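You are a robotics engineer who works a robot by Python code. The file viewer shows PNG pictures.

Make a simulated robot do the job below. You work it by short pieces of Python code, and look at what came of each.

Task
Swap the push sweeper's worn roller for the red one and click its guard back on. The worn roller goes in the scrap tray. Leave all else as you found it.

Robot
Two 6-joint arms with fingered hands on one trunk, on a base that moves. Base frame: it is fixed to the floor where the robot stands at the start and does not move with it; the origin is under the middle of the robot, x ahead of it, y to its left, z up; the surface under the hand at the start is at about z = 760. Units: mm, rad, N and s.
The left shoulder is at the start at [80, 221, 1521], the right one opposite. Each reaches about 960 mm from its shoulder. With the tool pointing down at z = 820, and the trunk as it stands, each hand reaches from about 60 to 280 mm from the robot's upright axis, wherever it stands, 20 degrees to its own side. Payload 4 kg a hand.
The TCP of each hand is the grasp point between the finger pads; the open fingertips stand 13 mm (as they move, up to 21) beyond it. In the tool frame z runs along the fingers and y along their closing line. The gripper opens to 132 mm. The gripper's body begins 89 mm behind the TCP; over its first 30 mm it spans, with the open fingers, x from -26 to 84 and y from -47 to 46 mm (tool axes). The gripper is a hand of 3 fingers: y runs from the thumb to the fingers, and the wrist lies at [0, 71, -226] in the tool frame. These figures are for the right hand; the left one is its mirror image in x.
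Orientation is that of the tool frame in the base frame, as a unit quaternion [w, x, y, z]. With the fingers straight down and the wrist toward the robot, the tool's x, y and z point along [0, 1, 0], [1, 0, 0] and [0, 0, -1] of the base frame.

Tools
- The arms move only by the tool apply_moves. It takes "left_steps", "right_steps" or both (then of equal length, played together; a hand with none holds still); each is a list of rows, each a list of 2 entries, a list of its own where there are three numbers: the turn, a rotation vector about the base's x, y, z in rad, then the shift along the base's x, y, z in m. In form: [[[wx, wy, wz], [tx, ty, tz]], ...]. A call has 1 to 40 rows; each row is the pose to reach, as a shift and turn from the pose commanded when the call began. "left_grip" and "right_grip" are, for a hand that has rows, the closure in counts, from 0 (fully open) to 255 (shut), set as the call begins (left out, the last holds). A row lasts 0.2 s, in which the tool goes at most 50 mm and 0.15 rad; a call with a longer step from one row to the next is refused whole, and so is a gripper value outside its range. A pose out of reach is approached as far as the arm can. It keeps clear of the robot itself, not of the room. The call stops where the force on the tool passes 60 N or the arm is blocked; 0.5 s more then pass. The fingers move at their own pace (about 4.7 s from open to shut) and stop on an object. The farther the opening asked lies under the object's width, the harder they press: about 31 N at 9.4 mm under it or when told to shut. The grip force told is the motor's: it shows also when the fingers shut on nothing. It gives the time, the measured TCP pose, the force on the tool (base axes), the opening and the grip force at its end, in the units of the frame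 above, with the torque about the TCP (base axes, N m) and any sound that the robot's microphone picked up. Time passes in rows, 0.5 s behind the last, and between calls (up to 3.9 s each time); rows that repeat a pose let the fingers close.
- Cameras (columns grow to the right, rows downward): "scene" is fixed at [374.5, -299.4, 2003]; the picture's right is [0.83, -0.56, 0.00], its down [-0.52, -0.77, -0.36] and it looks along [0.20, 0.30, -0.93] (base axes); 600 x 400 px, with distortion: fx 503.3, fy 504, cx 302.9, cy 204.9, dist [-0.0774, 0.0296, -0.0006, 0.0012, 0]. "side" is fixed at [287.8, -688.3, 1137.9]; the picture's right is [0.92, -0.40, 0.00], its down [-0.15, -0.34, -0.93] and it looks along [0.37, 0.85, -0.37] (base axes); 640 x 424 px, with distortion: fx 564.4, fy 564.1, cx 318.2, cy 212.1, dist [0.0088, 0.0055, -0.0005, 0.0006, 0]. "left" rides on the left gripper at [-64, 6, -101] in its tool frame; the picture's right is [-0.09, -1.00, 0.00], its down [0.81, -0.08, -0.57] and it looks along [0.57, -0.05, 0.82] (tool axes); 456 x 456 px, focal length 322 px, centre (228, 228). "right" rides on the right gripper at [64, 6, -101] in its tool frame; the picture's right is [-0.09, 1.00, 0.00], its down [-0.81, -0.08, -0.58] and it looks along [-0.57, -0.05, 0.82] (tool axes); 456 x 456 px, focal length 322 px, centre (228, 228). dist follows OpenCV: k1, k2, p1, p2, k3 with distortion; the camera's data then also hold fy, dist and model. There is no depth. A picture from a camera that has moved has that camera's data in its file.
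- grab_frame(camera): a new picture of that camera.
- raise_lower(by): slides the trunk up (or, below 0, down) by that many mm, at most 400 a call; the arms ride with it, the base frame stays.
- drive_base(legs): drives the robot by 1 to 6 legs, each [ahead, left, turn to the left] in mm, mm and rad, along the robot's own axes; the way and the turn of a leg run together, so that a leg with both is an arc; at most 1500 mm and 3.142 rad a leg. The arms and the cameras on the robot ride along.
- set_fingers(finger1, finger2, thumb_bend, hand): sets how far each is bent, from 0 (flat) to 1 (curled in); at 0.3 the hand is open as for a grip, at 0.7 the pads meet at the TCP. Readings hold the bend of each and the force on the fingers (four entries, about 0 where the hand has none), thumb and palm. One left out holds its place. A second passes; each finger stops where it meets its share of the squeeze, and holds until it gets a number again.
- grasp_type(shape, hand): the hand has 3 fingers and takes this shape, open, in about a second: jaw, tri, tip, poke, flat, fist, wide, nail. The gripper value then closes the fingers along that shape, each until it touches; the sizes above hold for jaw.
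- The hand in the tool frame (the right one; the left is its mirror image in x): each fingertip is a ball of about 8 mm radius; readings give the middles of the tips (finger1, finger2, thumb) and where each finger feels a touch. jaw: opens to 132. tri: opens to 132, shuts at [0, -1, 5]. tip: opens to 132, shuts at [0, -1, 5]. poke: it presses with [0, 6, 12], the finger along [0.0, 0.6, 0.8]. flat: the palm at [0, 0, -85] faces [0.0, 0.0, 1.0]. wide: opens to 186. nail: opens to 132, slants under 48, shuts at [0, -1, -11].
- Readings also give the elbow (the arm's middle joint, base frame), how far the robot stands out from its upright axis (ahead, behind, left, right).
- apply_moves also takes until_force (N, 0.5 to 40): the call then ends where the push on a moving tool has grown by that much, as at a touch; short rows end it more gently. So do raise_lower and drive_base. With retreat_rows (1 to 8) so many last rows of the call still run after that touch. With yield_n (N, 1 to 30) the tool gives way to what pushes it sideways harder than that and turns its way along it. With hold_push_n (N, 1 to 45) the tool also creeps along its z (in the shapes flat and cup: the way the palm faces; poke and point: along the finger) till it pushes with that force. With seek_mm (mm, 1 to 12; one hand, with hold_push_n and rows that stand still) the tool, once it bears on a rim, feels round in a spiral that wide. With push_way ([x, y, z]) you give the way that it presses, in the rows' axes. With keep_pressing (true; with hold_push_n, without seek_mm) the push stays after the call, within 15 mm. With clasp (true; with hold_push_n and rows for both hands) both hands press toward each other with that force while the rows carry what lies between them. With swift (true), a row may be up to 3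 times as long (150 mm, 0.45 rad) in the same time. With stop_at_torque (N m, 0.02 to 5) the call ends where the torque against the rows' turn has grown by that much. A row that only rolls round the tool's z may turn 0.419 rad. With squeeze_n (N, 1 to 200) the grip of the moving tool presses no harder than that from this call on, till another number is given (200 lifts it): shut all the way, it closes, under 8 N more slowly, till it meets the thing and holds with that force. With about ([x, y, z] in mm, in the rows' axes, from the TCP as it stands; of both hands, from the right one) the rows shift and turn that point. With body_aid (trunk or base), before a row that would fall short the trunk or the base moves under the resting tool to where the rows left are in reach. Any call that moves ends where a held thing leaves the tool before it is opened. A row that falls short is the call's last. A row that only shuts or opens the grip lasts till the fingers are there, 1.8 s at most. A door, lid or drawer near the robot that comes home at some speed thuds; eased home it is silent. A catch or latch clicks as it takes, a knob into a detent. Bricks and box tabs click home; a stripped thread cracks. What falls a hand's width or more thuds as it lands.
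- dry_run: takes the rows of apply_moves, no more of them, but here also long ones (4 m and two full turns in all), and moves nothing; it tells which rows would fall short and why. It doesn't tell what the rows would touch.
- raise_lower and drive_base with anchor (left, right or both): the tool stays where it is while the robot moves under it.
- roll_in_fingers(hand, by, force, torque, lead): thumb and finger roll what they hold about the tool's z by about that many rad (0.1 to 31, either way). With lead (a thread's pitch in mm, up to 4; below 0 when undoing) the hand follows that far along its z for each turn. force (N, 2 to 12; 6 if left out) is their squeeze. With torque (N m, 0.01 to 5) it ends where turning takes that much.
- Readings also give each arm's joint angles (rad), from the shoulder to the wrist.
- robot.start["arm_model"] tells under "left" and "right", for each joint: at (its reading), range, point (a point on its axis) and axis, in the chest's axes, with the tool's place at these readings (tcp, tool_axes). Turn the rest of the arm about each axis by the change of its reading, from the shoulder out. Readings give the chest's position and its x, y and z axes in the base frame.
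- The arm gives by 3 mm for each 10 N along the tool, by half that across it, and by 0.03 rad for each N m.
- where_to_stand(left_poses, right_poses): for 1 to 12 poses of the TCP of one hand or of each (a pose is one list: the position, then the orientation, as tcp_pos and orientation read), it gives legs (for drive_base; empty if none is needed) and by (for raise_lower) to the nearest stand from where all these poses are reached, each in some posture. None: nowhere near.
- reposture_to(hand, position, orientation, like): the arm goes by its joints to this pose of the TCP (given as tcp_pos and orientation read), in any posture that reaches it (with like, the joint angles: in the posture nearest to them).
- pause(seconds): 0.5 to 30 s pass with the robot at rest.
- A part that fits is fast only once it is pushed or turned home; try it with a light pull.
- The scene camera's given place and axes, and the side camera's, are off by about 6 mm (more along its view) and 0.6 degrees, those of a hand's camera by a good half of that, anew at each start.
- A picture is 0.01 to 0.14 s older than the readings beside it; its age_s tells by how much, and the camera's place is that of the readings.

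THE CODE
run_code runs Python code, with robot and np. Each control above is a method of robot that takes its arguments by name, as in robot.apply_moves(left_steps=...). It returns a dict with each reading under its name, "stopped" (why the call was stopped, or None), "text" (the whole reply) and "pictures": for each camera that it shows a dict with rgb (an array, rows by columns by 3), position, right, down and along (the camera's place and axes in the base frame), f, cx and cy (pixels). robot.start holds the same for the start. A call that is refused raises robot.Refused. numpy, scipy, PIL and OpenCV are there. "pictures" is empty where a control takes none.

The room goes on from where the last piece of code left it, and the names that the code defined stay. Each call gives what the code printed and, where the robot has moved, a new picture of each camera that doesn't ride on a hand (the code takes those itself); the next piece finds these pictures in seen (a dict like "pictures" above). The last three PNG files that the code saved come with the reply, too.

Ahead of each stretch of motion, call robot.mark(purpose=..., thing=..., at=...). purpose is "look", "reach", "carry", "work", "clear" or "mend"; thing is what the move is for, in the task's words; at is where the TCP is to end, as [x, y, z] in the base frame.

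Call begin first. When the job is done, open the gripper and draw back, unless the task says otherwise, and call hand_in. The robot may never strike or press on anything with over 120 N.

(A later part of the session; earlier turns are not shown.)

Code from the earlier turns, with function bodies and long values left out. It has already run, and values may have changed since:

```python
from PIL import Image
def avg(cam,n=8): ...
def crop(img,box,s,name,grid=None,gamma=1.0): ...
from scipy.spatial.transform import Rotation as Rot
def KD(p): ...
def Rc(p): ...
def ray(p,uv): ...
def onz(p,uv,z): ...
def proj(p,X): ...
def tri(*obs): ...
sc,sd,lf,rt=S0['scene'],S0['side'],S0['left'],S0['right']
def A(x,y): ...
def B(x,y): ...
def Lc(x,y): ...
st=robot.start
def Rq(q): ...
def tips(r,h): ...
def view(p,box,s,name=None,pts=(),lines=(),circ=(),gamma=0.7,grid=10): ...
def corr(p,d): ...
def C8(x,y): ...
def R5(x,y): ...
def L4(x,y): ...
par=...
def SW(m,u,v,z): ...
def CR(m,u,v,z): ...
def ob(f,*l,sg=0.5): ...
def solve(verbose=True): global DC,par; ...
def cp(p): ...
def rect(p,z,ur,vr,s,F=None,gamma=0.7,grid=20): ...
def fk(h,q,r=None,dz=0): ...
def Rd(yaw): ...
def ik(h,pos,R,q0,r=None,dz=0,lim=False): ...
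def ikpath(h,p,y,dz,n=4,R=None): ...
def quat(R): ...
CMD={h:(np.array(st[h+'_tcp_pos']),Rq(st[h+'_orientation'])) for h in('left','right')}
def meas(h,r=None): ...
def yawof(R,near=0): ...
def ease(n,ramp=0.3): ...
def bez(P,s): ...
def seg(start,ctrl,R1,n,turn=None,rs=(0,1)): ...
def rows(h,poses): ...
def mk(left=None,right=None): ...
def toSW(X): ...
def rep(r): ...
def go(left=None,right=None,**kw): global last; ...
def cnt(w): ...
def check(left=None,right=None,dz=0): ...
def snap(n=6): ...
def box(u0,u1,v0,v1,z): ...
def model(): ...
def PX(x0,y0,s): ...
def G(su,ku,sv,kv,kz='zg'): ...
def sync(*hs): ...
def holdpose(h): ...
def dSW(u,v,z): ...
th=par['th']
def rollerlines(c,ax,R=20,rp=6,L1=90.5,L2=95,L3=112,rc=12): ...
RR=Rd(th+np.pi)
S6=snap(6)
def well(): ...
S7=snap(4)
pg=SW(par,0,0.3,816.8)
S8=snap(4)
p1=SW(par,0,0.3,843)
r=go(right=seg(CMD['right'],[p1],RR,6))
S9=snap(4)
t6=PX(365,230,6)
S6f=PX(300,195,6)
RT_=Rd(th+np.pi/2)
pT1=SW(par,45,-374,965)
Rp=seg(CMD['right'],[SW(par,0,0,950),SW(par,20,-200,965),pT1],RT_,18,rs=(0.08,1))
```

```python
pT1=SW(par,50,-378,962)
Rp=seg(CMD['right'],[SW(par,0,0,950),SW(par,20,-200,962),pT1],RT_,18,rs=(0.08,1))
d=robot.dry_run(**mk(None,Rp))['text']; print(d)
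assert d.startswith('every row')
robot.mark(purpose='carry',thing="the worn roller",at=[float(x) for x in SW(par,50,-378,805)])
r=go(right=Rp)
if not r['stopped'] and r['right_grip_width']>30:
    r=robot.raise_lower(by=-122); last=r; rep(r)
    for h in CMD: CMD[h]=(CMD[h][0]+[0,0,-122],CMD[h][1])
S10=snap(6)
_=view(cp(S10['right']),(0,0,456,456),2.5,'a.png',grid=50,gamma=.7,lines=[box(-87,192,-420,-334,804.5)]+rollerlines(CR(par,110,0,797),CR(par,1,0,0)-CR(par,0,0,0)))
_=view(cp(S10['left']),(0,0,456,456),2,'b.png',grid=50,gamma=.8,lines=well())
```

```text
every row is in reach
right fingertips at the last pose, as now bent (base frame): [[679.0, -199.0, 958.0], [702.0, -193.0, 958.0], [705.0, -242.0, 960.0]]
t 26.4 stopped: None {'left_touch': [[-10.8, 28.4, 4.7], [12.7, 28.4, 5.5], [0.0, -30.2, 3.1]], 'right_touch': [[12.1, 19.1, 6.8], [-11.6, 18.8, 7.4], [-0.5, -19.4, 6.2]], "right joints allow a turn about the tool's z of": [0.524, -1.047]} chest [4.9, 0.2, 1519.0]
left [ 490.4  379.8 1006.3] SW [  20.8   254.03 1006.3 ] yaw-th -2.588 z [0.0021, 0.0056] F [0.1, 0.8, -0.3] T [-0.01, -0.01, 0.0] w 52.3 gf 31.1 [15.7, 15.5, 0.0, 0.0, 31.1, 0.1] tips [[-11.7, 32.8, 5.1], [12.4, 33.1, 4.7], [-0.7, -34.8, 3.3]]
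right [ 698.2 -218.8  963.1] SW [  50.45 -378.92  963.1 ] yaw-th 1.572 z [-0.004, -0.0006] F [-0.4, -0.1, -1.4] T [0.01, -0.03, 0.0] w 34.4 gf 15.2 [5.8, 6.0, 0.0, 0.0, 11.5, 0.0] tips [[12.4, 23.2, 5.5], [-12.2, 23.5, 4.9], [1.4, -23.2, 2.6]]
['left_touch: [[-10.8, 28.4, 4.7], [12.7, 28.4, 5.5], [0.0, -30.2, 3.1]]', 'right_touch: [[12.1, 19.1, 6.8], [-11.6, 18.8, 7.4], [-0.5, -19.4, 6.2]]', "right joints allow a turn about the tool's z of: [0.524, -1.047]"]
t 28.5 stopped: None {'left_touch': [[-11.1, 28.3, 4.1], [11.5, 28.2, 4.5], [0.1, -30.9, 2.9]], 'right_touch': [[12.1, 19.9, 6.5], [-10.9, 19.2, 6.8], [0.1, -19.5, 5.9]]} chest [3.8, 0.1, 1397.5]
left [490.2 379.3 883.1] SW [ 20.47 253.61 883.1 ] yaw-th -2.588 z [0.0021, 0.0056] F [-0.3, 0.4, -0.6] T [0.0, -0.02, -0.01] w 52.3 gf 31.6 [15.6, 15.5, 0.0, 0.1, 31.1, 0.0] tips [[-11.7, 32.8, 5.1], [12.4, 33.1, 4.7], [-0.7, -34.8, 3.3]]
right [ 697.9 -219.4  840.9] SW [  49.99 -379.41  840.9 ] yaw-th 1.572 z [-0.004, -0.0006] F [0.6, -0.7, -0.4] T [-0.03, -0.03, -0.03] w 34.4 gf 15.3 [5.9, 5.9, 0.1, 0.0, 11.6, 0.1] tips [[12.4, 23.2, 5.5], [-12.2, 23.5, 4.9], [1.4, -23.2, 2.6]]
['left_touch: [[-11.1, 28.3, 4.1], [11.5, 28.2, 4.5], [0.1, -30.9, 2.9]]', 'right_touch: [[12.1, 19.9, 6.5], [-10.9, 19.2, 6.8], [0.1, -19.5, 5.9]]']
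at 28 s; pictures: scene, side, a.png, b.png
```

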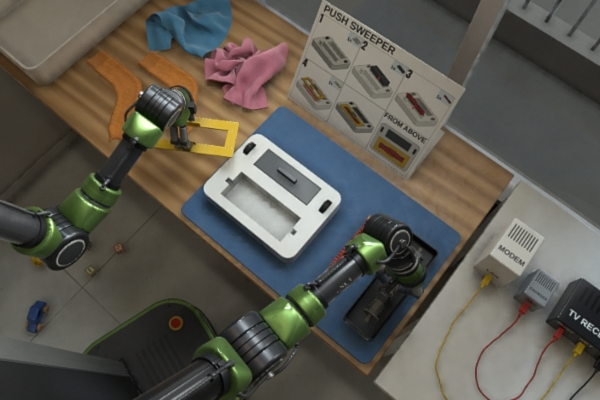

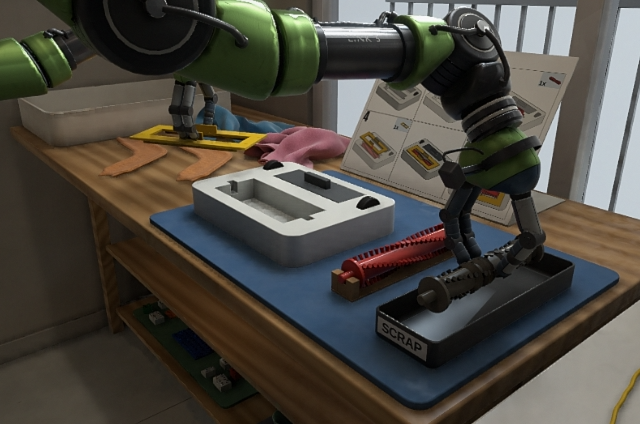

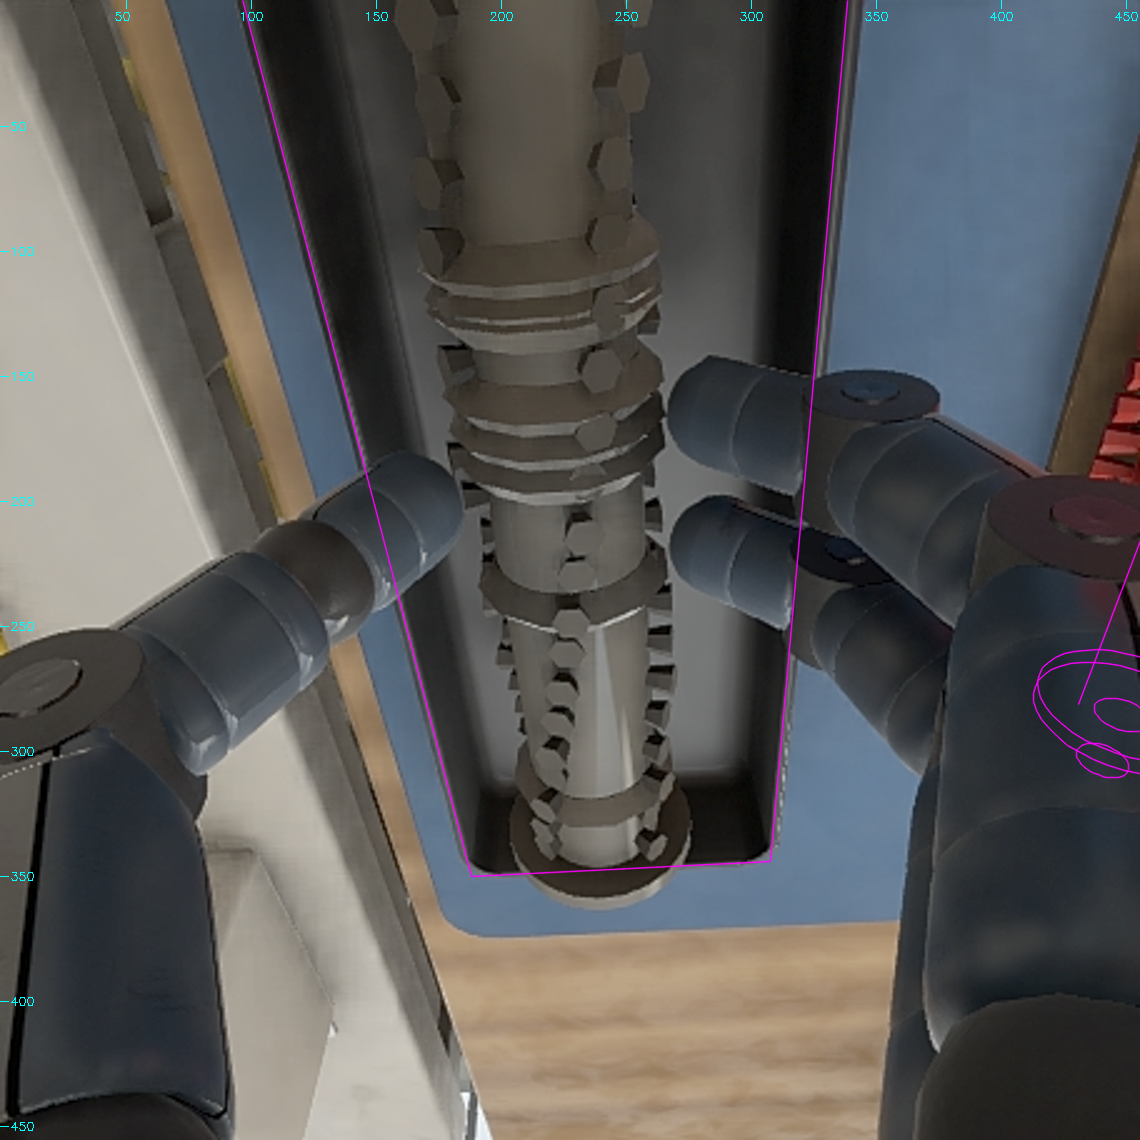

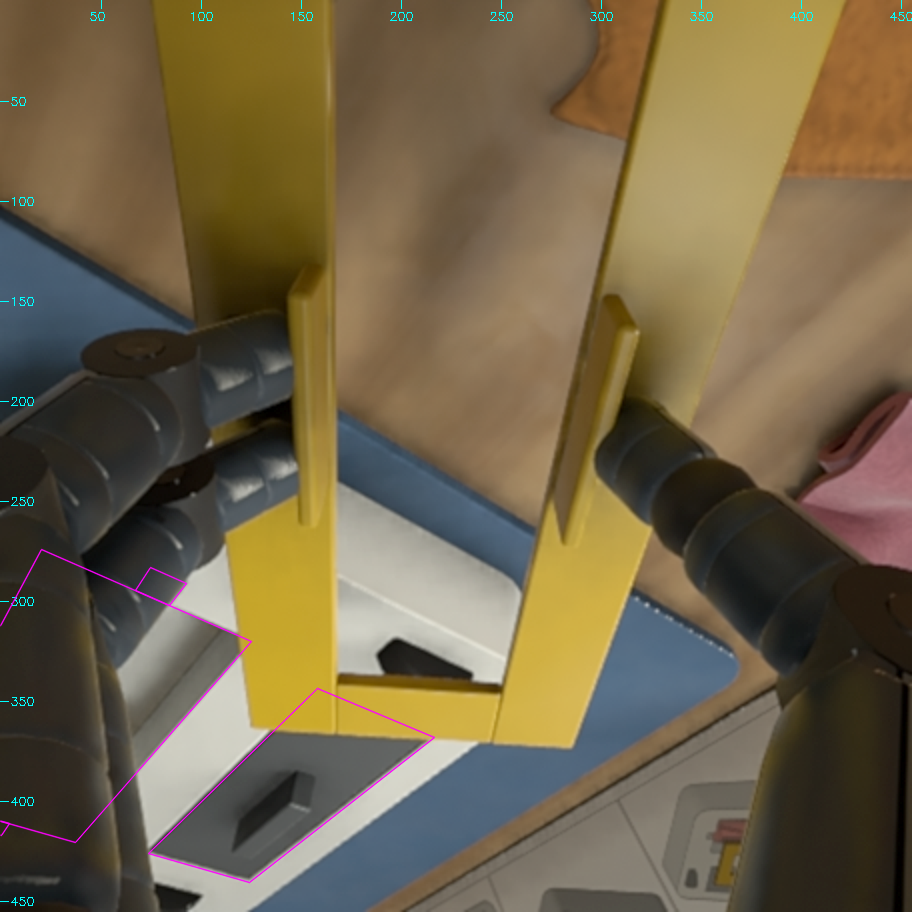

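```python
r=go(right=seg(CMD['right'],[SW(par,50,-377,802)],RT_,8),until_force=2.5)
S11=snap(3)
_=view(cp(S11['right']),(0,0,456,456),2,'a.png',grid=50,gamma=.7,lines=[box(-87,192,-420,-334,804.5)])
```

```text
t 30.9 stopped: stopped in row 8 (right hand): the force on the tool changed by as much as was asked; the commanded pose now lies on the row's line, as far along as the tool got {'left_touch': [[-11.0, 28.1, 5.9], [11.7, 28.0, 5.1], [0.1, -30.2, 3.6]], 'right_touch': [[12.6, 18.9, 7.5], [-10.3, 18.2, 6.0], [-0.7, -18.9, 6.3]], "right joints allow a turn about the tool's z of": [0.175, -1.047], 'stopped in row 8 (right hand)': "the force on the tool changed by as much as was asked; the commanded pose now lies on the row's line, as far along as the tool got"} chest [4.2, 0.2, 1397.4]
left [491.7 380.1 884.3] SW [ 22.13 253.95 884.3 ] yaw-th -2.588 z [0.0021, 0.0056] F [-0.4, 0.6, 0.0] T [-0.01, 0.0, -0.03] w 52.3 gf 30.2 [15.7, 15.5, 0.0, 0.0, 31.1, 0.0] tips [[-11.7, 32.8, 5.1], [12.4, 33.1, 4.7], [-0.7, -34.8, 3.3]]
right [ 698.2 -217.6  808.6] SW [  50.79 -377.77  808.6 ] yaw-th 1.572 z [-0.004, -0.0006] F [0.1, 0.9, 2.3] T [0.06, 0.0, -0.02] w 34.8 gf 14.8 [6.4, 6.7, 0.0, 0.0, 12.3, 0.1] tips [[12.4, 23.2, 5.5], [-12.0, 23.6, 3.7], [1.4, -23.2, 2.6]]
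['left_touch: [[-11.0, 28.1, 5.9], [11.7, 28.0, 5.1], [0.1, -30.2, 3.6]]', 'right_touch: [[12.6, 18.9, 7.5], [-10.3, 18.2, 6.0], [-0.7, -18.9, 6.3]]', "right joints allow a turn about the tool's z of: [0.175, -1.047]", "stopped in row 8 (right hand): the force on the tool changed by as much as was asked; the commanded pose now lies on the row's line, as far along as the tool got"]
at 31 s; pictures: scene, side, a.png
```

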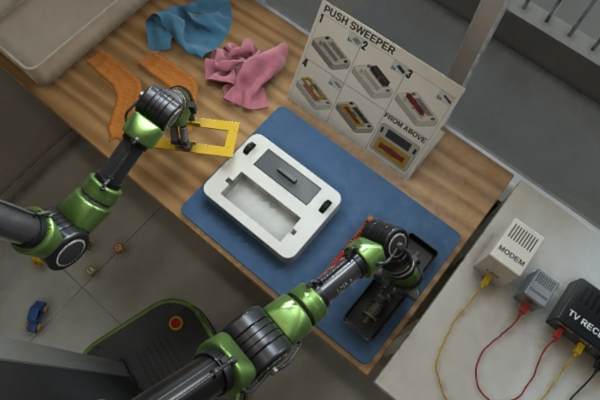

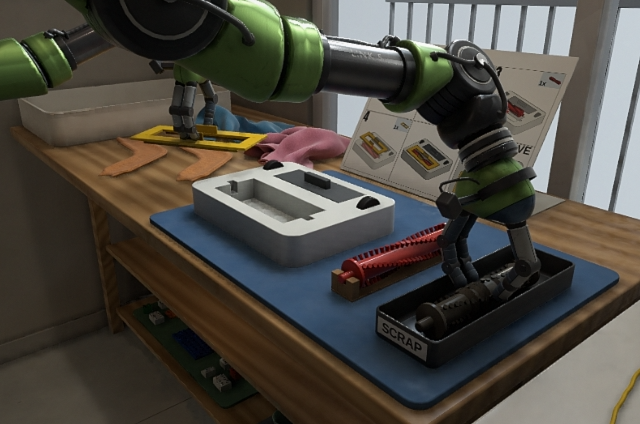

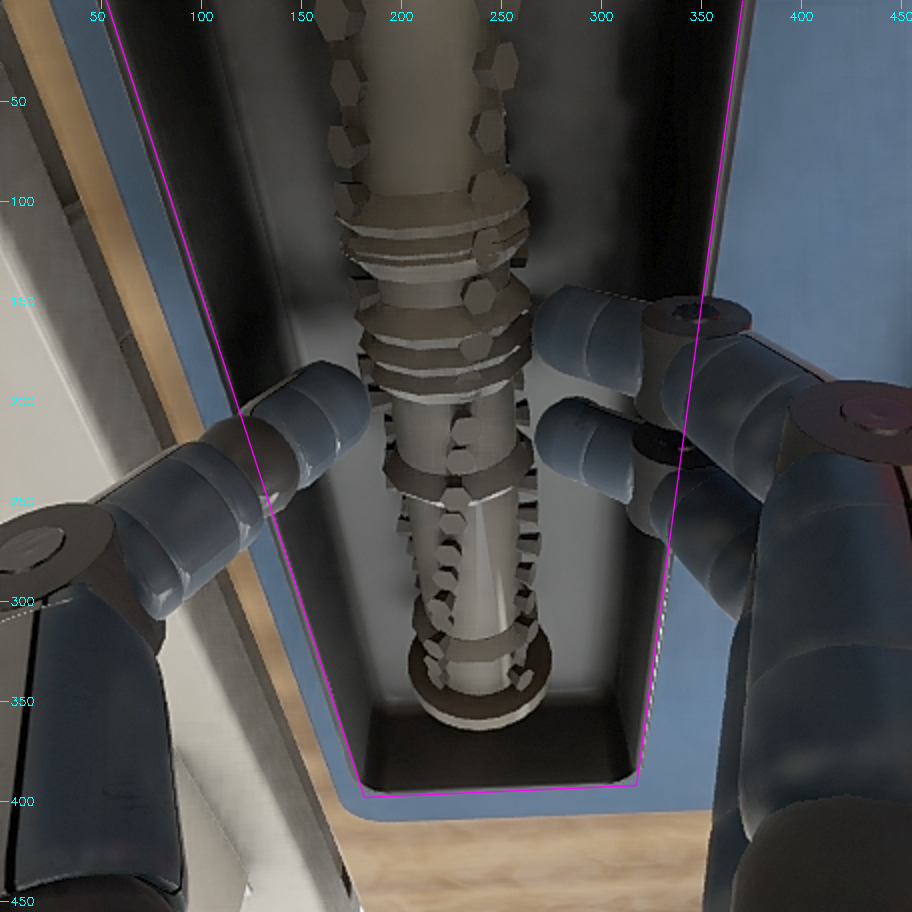

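```python
RC=Rd(par['rth']+np.pi/2)
pP=CR(par,109.8,0,838)
robot.mark(purpose='clear',thing="the worn roller",at=[float(x) for x in CMD['right'][0]])
r=go(right=[CMD['right']],right_grip=cnt(45))
Rp=seg(CMD['right'],[SW(par,50,-378,885),CR(par,109.8,0,895),pP],RC,11)
d=robot.dry_run(**mk(None,Rp))['text']; print(d)
assert d.startswith('every row') and r['right_grip_width']>41
robot.mark(purpose='reach',thing="the red roller",at=[float(x) for x in CR(par,109.8,0,809)])
r=go(right=Rp,right_grip=cnt(50))
S12=snap(6)
axC=CR(par,1,0,0)-CR(par,0,0,0)
_=view(cp(S12['right']),(0,0,456,456),2.5,'a.png',grid=50,gamma=.8,lines=rollerlines(CR(par,109.8,0,797),axC,L1=90,L2=94))
_=view(cp(S12['side']),(320,190,480,310),8,'b.png',gamma=.8,lines=rollerlines(CR(par,109.8,0,797),axC,L1=90,L2=94))
```

```text
t 32.3 stopped: None {'left_mean force': [0.12, -0.11, -0.57], 'left_touch': [[-11.5, 28.2, 4.7], [12.5, 27.6, 4.8], [0.6, -30.8, 3.5]], 'right_mean force': [0.09, 0.36, 0.72], 'right_touch': [None, None, [0.0, -40.9, 1.9]], "right joints allow a turn about the tool's z of": [0.175, -1.047]} chest [3.9, 0.4, 1397.4]
left [491.2 380.2 884.5] SW [ 21.68 254.19 884.5 ] yaw-th -2.588 z [0.0021, 0.0056] F [0.3, -0.8, -0.2] T [-0.01, -0.01, 0.01] w 52.3 gf 31.0 [15.6, 15.5, 0.0, 0.0, 31.1, 0.0] tips [[-11.7, 32.8, 5.1], [12.4, 33.1, 4.7], [-0.7, -34.8, 3.3]]
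right [ 697.1 -218.2  807.8] SW [  49.56 -378.03  807.8 ] yaw-th 1.572 z [-0.004, -0.0006] F [-1.4, 1.6, 0.9] T [0.0, -0.01, -0.01] w 44.7 gf 0.2 [0.0, 0.0, 0.0, 0.0, 1.1, 0.0] tips [[12.6, 29.0, 4.8], [-11.9, 28.8, 5.5], [-0.4, -30.5, 3.6]]
['left_mean force: [0.12, -0.11, -0.57]', 'left_touch: [[-11.5, 28.2, 4.7], [12.5, 27.6, 4.8], [0.6, -30.8, 3.5]]', 'right_mean force: [0.09, 0.36, 0.72]', 'right_touch: [-, -, [0.0, -40.9, 1.9]]', "right joints allow a turn about the tool's z of: [0.175, -1.047]"]
every row is in reach
right fingertips at the last pose, as now bent (base frame): [[643.0, -67.0, 832.0], [666.0, -60.0, 832.0], [671.0, -120.0, 834.0]]
t 35.0 stopped: None {'left_touch': [[-10.7, 28.0, 5.0], [11.1, 28.7, 4.7], [0.2, -30.1, 3.1]], "right joints allow a turn about the tool's z of": [0.698, -1.396]} chest [3.8, 0.6, 1397.4]
left [491.3 380.3 884.4] SW [ 21.81 254.26 884.4 ] yaw-th -2.588 z [0.0021, 0.0056] F [-0.7, -0.8, -0.5] T [-0.03, -0.02, -0.02] w 52.3 gf 31.6 [15.6, 15.4, 0.0, 0.0, 31.1, 0.1] tips [[-11.7, 32.8, 5.1], [12.4, 33.1, 4.7], [-0.7, -34.8, 3.3]]
right [661.7 -91.7 837.9] SW [  51.46 -246.68  837.9 ] yaw-th 1.572 z [-0.0017, -0.0023] F [-0.3, 0.1, -0.3] T [-0.02, 0.02, -0.02] w 49.8 gf 0.0 [0.1, 0.0, 0.0, 0.0, 0.0, 0.0] tips [[11.5, 32.9, 3.9], [-11.7, 33.4, 4.9], [-0.4, -34.4, 3.5]]
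['left_touch: [[-10.7, 28.0, 5.0], [11.1, 28.7, 4.7], [0.2, -30.1, 3.1]]', "right joints allow a turn about the tool's z of: [0.698, -1.396]"]
at 35 s; pictures: scene, side, a.png, b.png
```

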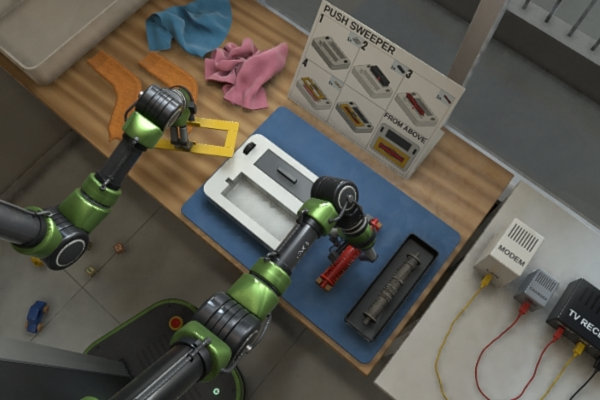

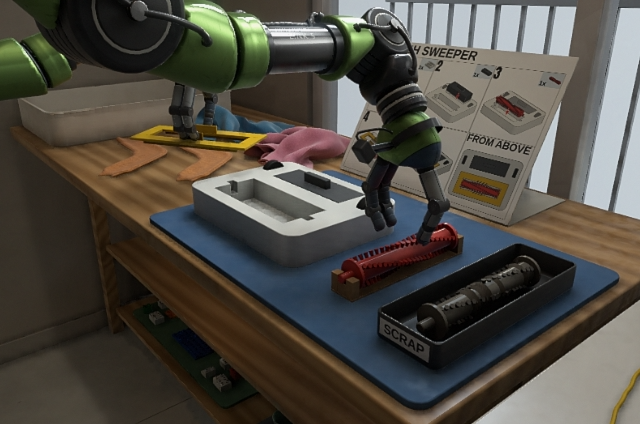

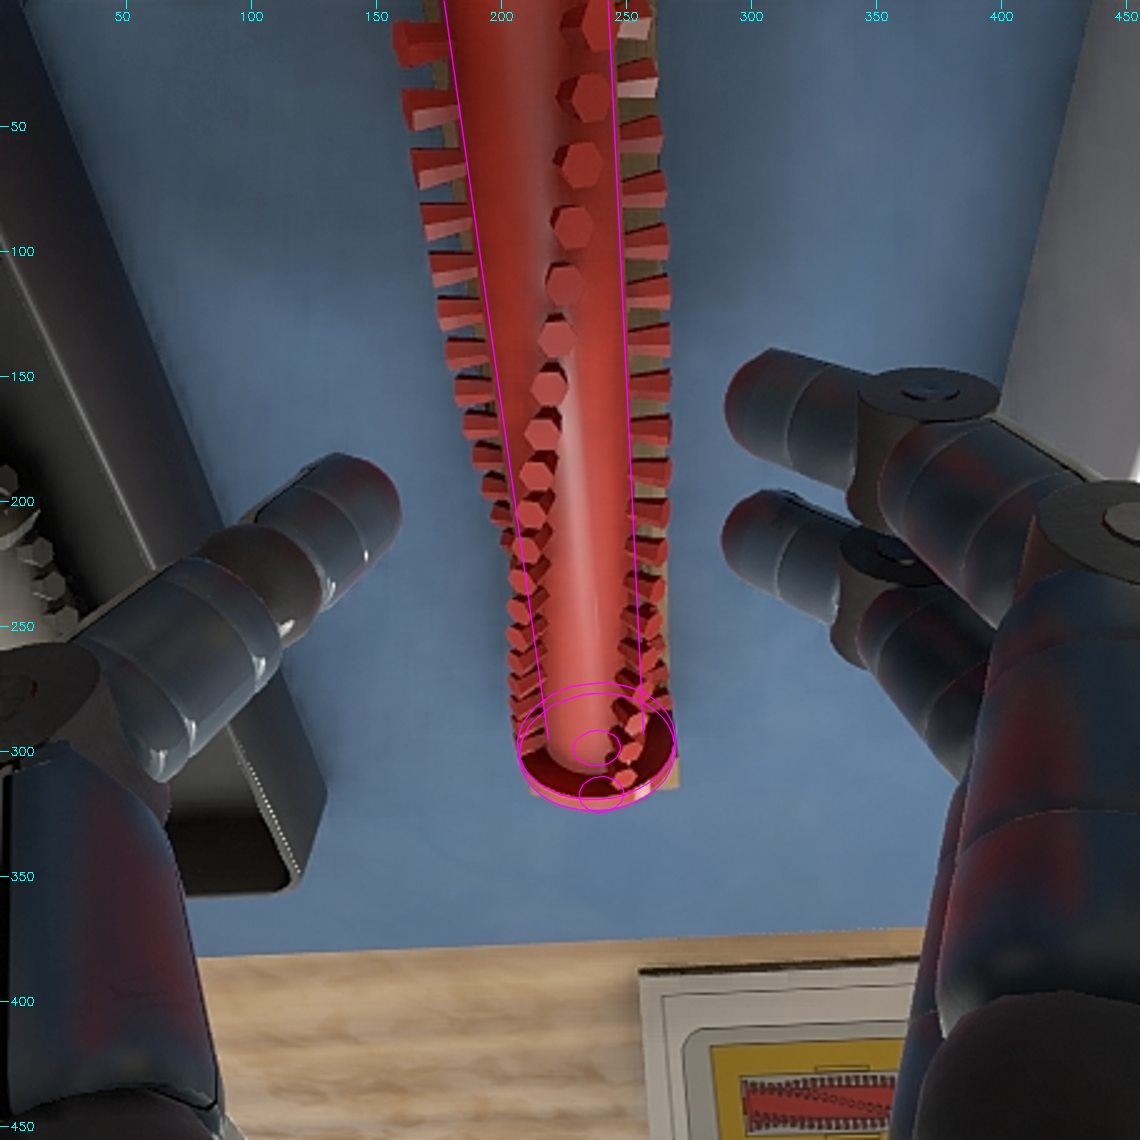

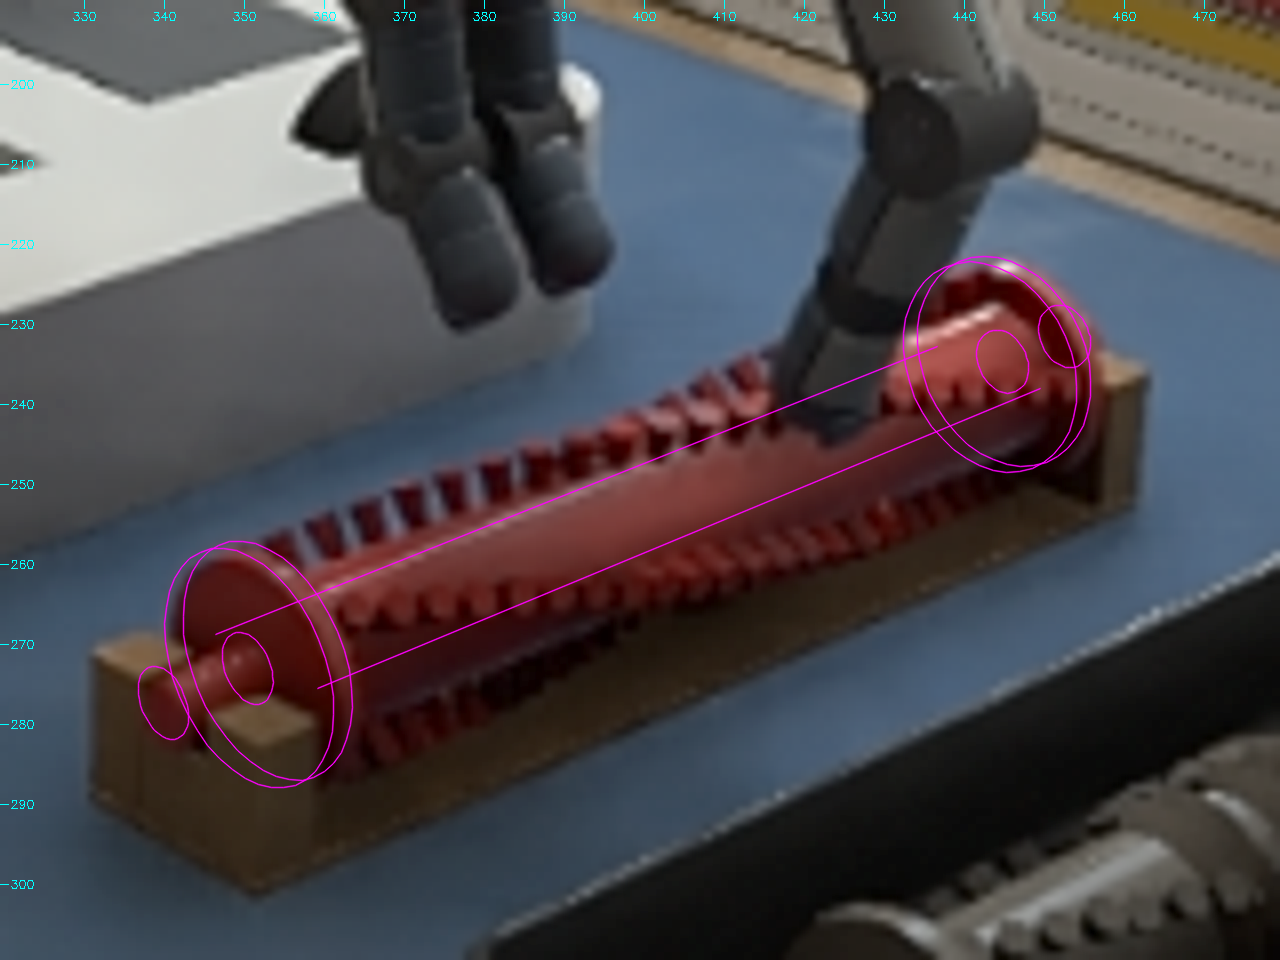

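```python
def inhand(S_,pose,off,cam,box_,s,gamma=.7,**k):
    p,R=pose; return view(cp(S_[cam]),box_,s,gamma=gamma,lines=rollerlines(p+R.apply(off),R.apply([1,0,0]),L1=90,L2=94,**k))
pose9=(np.array([542.4,127.4,844.9]),Rot.from_rotvec([-0.0016,0.0012,0])*Rd(th+3.144)); pose10=(np.array([697.9,-219.4,840.9]),Rot.from_rotvec([-0.0006,0.004,0])*Rd(th+1.572))
print(pose9[1].apply([0,0,1]),pose10[1].apply([0,0,1]))
off=[1.3,1,13]
Image.fromarray(np.hstack([inhand(S9,pose9,off,'side',(280,185,325,230),14),inhand(S10,pose10,off,'side',(405,270,450,315),14,gamma=.5),inhand(S9,pose9,off,'right',(195,285,285,375),7)])).save('a.png')
_=view(cp(S10['side']),(205,165,335,235),10,'b.png',lines=well()[:3])
```

```text
[-0. -0. -1.] [-0. -0. -1.]
at 35 s; pictures: a.png, b.png
```

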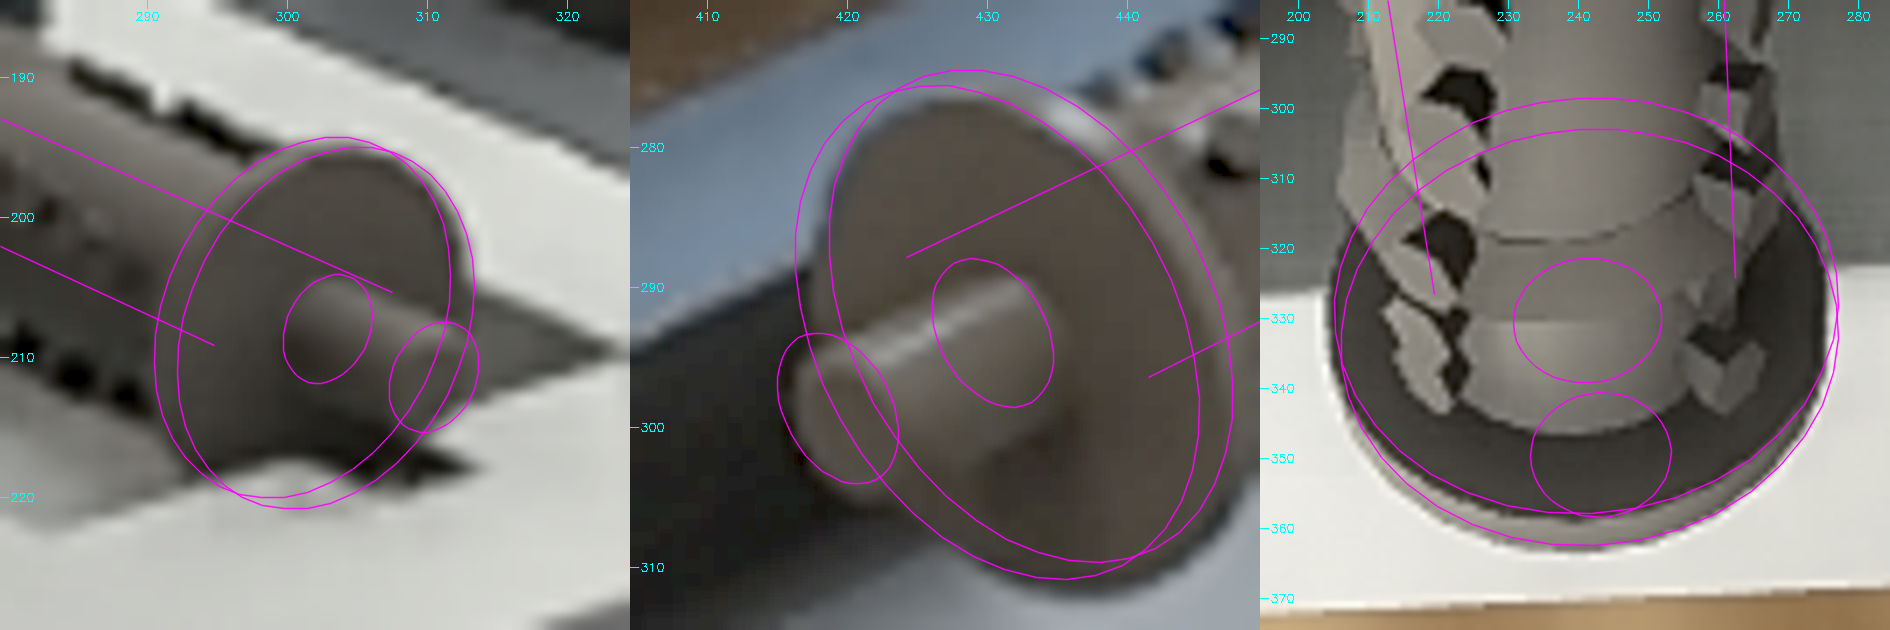

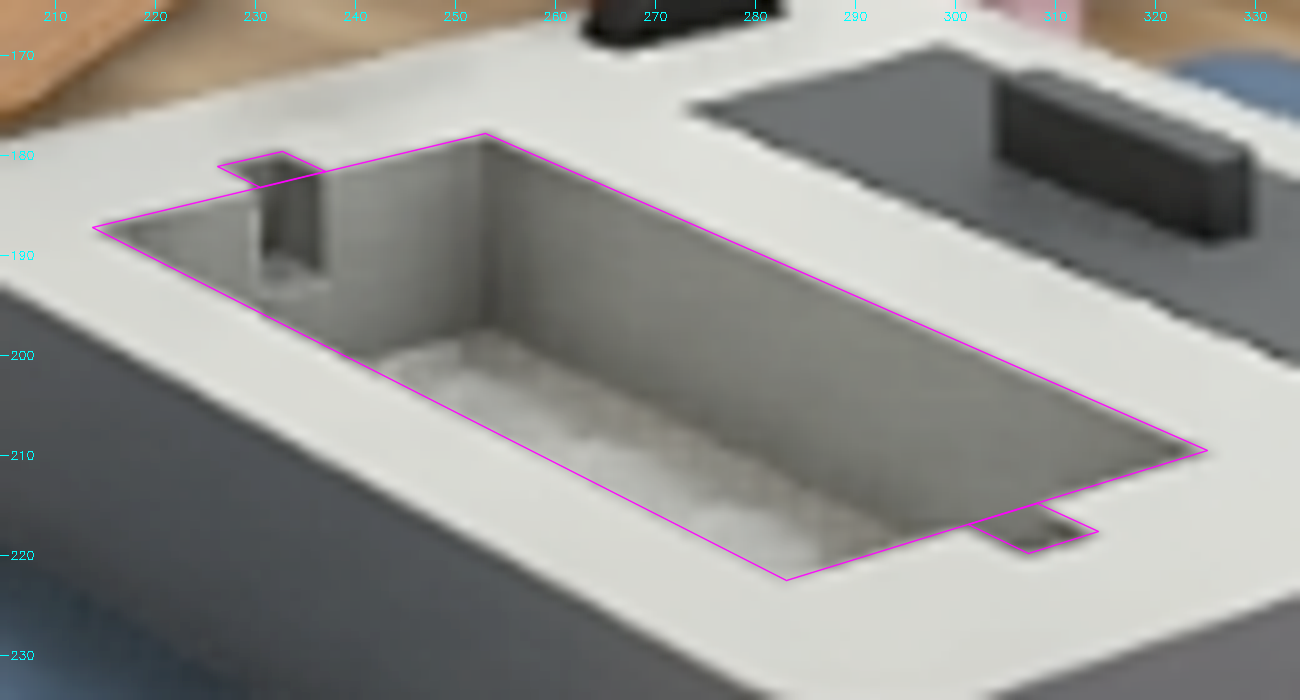

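```python
pG=CR(par,110.8,-0.3,809.6)
robot.mark(purpose='reach',thing="the red roller",at=[float(x) for x in pG])
r=go(right=seg(CMD['right'],[pG],RC,5),right_grip=cnt(46))
z=r['right_tcp_pos'][2]
pG2=pG+[0,0,np.clip(809.6-z,-2,2)]
r=go(right=[(pG2,RC)]*5,right_grip=255,squeeze_n=15)
S13=snap(4)
Image.fromarray(np.hstack([inhand(S13,meas('right'),[0,0.5,13.3],'right',(100,0,356,456),2.5),inhand(S9,pose9,[0,0.5,13.3],'right',(100,0,356,456),2.5)])).save('a.png')
```

```text
t 36.3 stopped: None {'left_touch': [[-11.3, 27.8, 5.0], [11.8, 28.7, 4.8], [0.1, -30.1, 2.7]], "right joints allow a turn about the tool's z of": [0.349, -1.396]} chest [3.4, 1.8, 1398.5]
left [491.3 380.3 884.3] SW [ 21.81 254.26 884.3 ] yaw-th -2.588 z [0.0021, 0.0056] F [-0.5, -0.4, -0.4] T [-0.01, 0.01, 0.01] w 52.3 gf 31.2 [15.6, 15.5, 0.0, 0.0, 31.1, 0.0] tips [[-11.7, 32.8, 5.1], [12.4, 33.1, 4.7], [-0.7, -34.8, 3.3]]
right [665.  -90.9 808.1] SW [  54.85 -246.85  808.1 ] yaw-th 1.572 z [-0.004, -0.0006] F [0.0, 1.6, -0.1] T [0.02, -0.02, -0.02] w 46.9 gf 0.0 [0.0, 0.1, 0.0, 0.0, 0.0, 0.1] tips [[12.2, 31.7, 4.8], [-12.2, 30.7, 4.9], [0.1, -32.2, 4.4]]
['left_touch: [[-11.3, 27.8, 5.0], [11.8, 28.7, 4.8], [0.1, -30.1, 2.7]]', "right joints allow a turn about the tool's z of: [0.349, -1.396]"]
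t 37.6 stopped: None {'left_mean force': [-0.15, 0.25, -0.71], 'left_touch': [[-11.0, 28.6, 5.0], [12.3, 27.8, 5.0], [0.0, -30.1, 3.4]], 'right_mean force': [0.08, 0.05, 0.31], 'right_touch': [[12.3, 19.3, 7.4], [-11.1, 18.8, 6.4], [1.1, -18.3, 5.9]], "right joints allow a turn about the tool's z of": [0.349, -1.396]} chest [3.4, 1.7, 1398.5]
left [491.3 380.3 884.4] SW [ 21.81 254.26 884.4 ] yaw-th -2.588 z [0.0021, 0.0056] F [0.6, 0.6, 0.2] T [-0.04, 0.04, 0.01] w 52.3 gf 31.1 [15.7, 15.6, 0.1, 0.0, 31.1, 0.0] tips [[-11.7, 32.8, 5.1], [12.4, 33.1, 4.7], [-0.7, -34.8, 3.3]]
right [664.6 -91.6 810.3] SW [  54.27 -247.41  810.3 ] yaw-th 1.572 z [-0.004, -0.0006] F [1.0, 1.2, 0.1] T [-0.01, 0.02, -0.01] w 34.0 gf 15.2 [5.4, 5.5, 0.0, 0.0, 11.4, 0.0] tips [[12.1, 24.1, 4.7], [-12.4, 24.1, 5.0], [-0.4, -24.3, 3.8]]
['left_mean force: [-0.15, 0.25, -0.71]', 'left_touch: [[-11.0, 28.6, 5.0], [12.3, 27.8, 5.0], [0.0, -30.1, 3.4]]', 'right_mean force: [0.08, 0.05, 0.31]', 'right_touch: [[12.3, 19.3, 7.4], [-11.1, 18.8, 6.4], [1.1, -18.3, 5.9]]', "right joints allow a turn about the tool's z of: [0.349, -1.396]"]
at 38 s; pictures: scene, side, a.png
```

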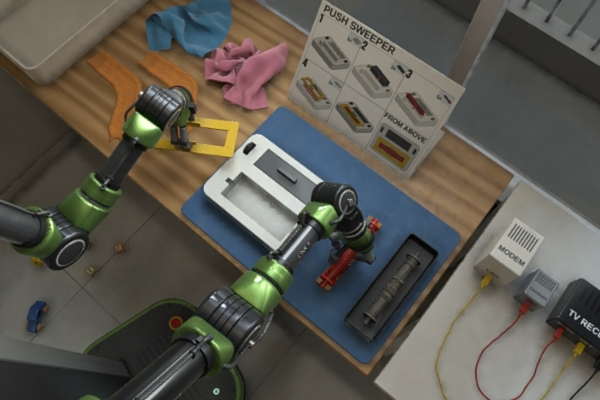

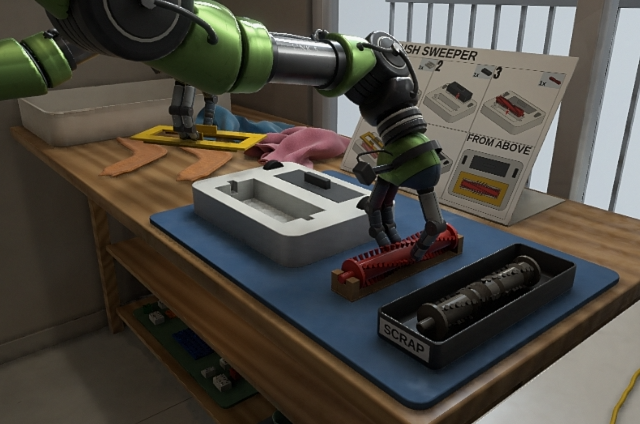

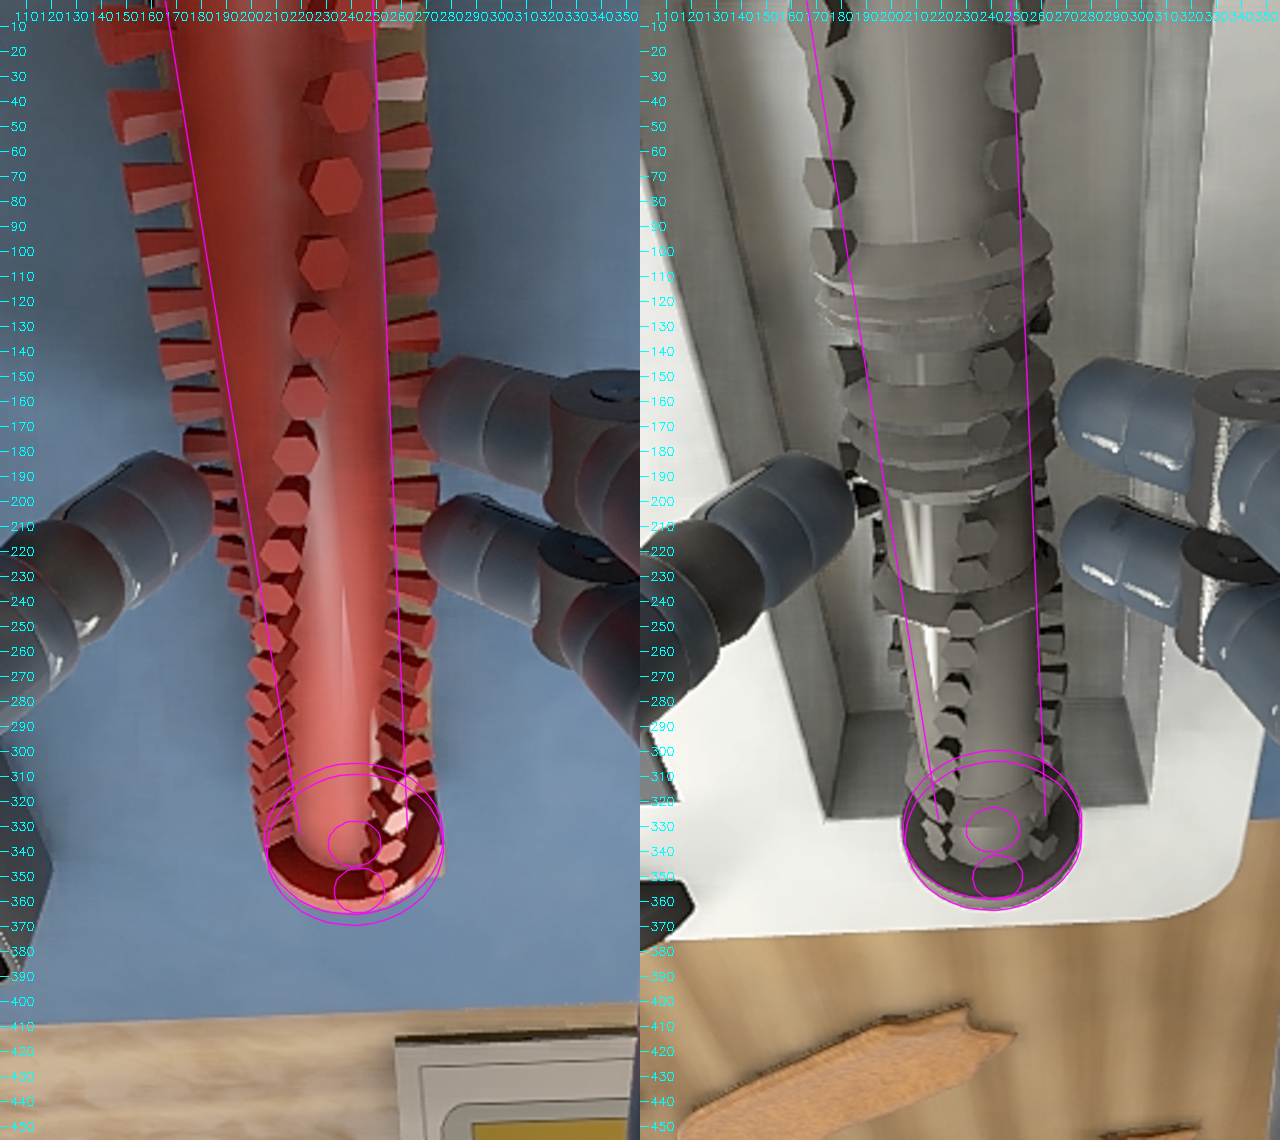

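```python
def camtool(p,pose): return pose[1].inv().apply(p['position']-pose[0]),np.round(pose[1].inv().apply(p['along']),4).tolist(),np.round(pose[1].inv().apply(p['right']),4).tolist()
print(camtool(S13['right'],meas('right')));print(camtool(S9['right'],pose9));print(camtool(rt,meas('right',st)));print(camtool(S10['right'],pose10))
g=robot.grab_frame(camera='right');print(g['text'],g['taken'],camtool(g['pictures']['right'],meas('right')))
pW=SW(par,0.4,0.6,848)
Rp=seg(CMD['right'],[pG2+[0,0,75],pG2+[0,0,95],SW(par,0,0,915),pW],RR,20,rs=(0.17,0.9))
print(np.array([toSW(p) for p,_ in Rp]).round(0).tolist())
check(None,Rp)
```

```text
(array([ 64.85,   6.07, -98.04]), [-0.5731, -0.0525, 0.8178], [-0.0917, 0.9957, -0.0004])
(array([  62.02,    6.4 , -100.22]), [-0.5711, -0.0538, 0.8191], [-0.0916, 0.9958, 0.0015])
(array([ 64.  ,   5.12, -99.31]), [-0.5742, -0.0522, 0.8171], [-0.0937, 0.9956, -0.0022])
(array([  64.13,    5.72, -101.14]), [-0.5742, -0.0523, 0.8171], [-0.0923, 0.9957, -0.0012])
taken  (array([ 64.85,   6.07, -98.04]), [-0.5731, -0.0525, 0.8178], [-0.0917, 0.9957, -0.0004])
[[54.0, -246.0, 814.0], [54.0, -246.0, 822.0], [54.0, -246.0, 834.0], [54.0, -243.0, 850.0], [52.0, -234.0, 867.0], [48.0, -219.0, 880.0], [44.0, -200.0, 887.0], [40.0, -180.0, 892.0], [35.0, -160.0, 895.0], [31.0, -140.0, 896.0], [27.0, -120.0, 896.0], [22.0, -100.0, 895.0], [18.0, -80.0, 893.0], [13.0, -60.0, 889.0], [9.0, -40.0, 884.0], [5.0, -23.0, 877.0], [2.0, -9.0, 868.0], [1.0, -2.0, 858.0], [0.0, 0.0, 851.0], [0.0, 1.0, 848.0]]
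left min margin 0.39 at 0 err 0.0 max step [0.0, 0.0] q end [ 0.28  0.02  0.    1.91 -0.36 -1.32 -2.61]
right min margin 0.28 at 16 err 0.0 max step [20.691, 0.138] q end [-0.7   0.37  0.    1.34 -0.29 -1.07 -2.68]
arm-arm dist [401, 400, 399, 396, 387, 372, 355, 338, 321, 305, 291, 278, 267, 256, 246, 237, 227, 220, 218, 219]
every row is in reach
right fingertips at the last pose, as now bent (base frame): [[522.0, 112.0, 842.0], [515.0, 135.0, 842.0], [565.0, 137.0, 844.0]]
at 38 s; pictures: scene, side
```

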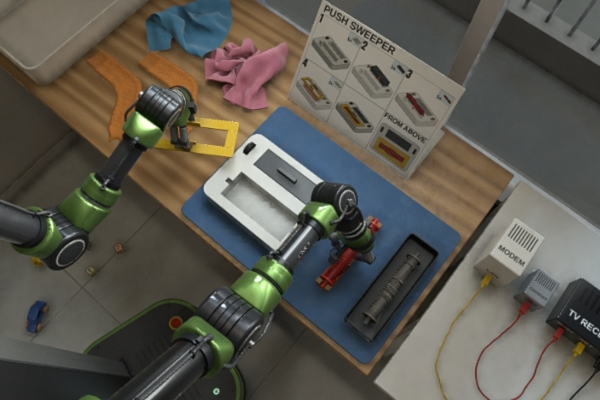

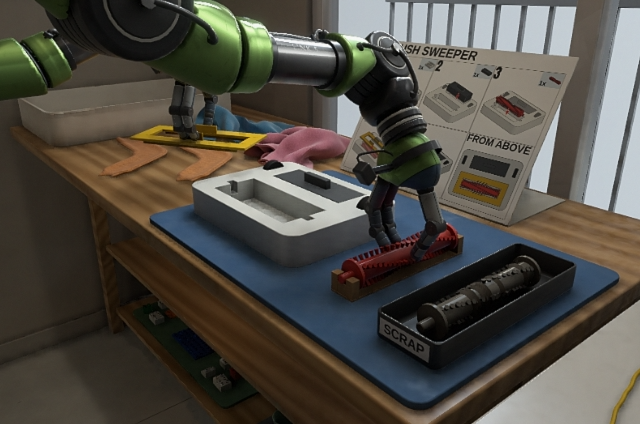

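```python
robot.mark(purpose='carry',thing="the red roller",at=[float(x) for x in SW(par,0,0,819)])
r=go(right=Rp)
S14=snap(8)
def tcp_from_cam(p,h):
    s=1 if h=='right' else -1
    Rct=np.array([[-0.0924,s*0.9957,0],[-s*0.8135,-0.0755,-0.5766],[-s*0.5738,-0.053,0.8173]]); U,_,Vt=np.linalg.svd(Rct);Rct=U@Vt
    U,_,Vt=np.linalg.svd(Rc(p)); R=Rot.from_matrix((U@Vt).T@Rct); return p['position']-R.apply([s*64,6,-100.6]),R
for n,S_ in(('S6',S6),('S7',S7),('S8',S8),('S9',S9),('S14',S14)):
    p,R=tcp_from_cam(S_['right'],'right'); print(n,toSW(p),round(yawof(R,3.4)-th,4))
_=view(cp(S14['right']),(150,280,330,380),8,'a.png',gamma=1,lines=well())
_=view(cp(S9['right']),(150,280,330,380),8,'b.png',gamma=1,lines=well())
Image.fromarray(np.hstack([view(cp(S_['side']),(270,180,340,230),12) for S_ in(S14,S9)])).save('c.png')
```

```text
t 42.3 stopped: None {'left_touch': [[-10.4, 28.3, 5.1], [11.9, 27.7, 4.7], [0.1, -29.9, 2.8]], 'right_touch': [[12.4, 18.8, 7.4], [-11.0, 19.1, 7.4], [-0.1, -19.4, 5.8]], "right joints allow a turn about the tool's z of": [2.443, -0.175]} chest [3.0, 1.8, 1398.1]
left [491.2 380.6 884.2] SW [ 21.8  254.57 884.2 ] yaw-th -2.588 z [0.0021, 0.0056] F [0.1, -0.1, -1.2] T [0.02, 0.0, 0.01] w 52.8 gf 31.2 [15.0, 15.2, 0.0, 0.0, 30.1, 0.1] tips [[-11.7, 32.8, 5.1], [12.4, 33.1, 4.7], [0.1, -35.9, 2.5]]
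right [540.4 130.  847.1] SW [ -2.04   0.3  847.1 ] yaw-th 3.138 z [0.0004, -0.0028] F [-0.6, -0.5, -0.6] T [-0.01, 0.0, 0.0] w 33.8 gf 14.3 [5.8, 5.8, 0.1, 0.1, 11.9, 0.1] tips [[12.1, 24.1, 4.7], [-12.4, 24.1, 5.0], [-0.4, -24.3, 3.8]]
['left_touch: [[-10.4, 28.3, 5.1], [11.9, 27.7, 4.7], [0.1, -29.9, 2.8]]', 'right_touch: [[12.4, 18.8, 7.4], [-11.0, 19.1, 7.4], [-0.1, -19.4, 5.8]]', "right joints allow a turn about the tool's z of: [2.443, -0.175]"]
S6 [  0.01  -0.4  842.87] 3.1365
S7 [  0.14   0.37 820.09] 3.1443
S8 [  0.09  -0.28 820.19] 3.1428
S9 [ -1.18  -1.12 844.3 ] 3.1447
S14 [ -1.35  -0.74 845.93] 3.1362
at 42 s; pictures: scene, side, a.png, b.png, c.png
```

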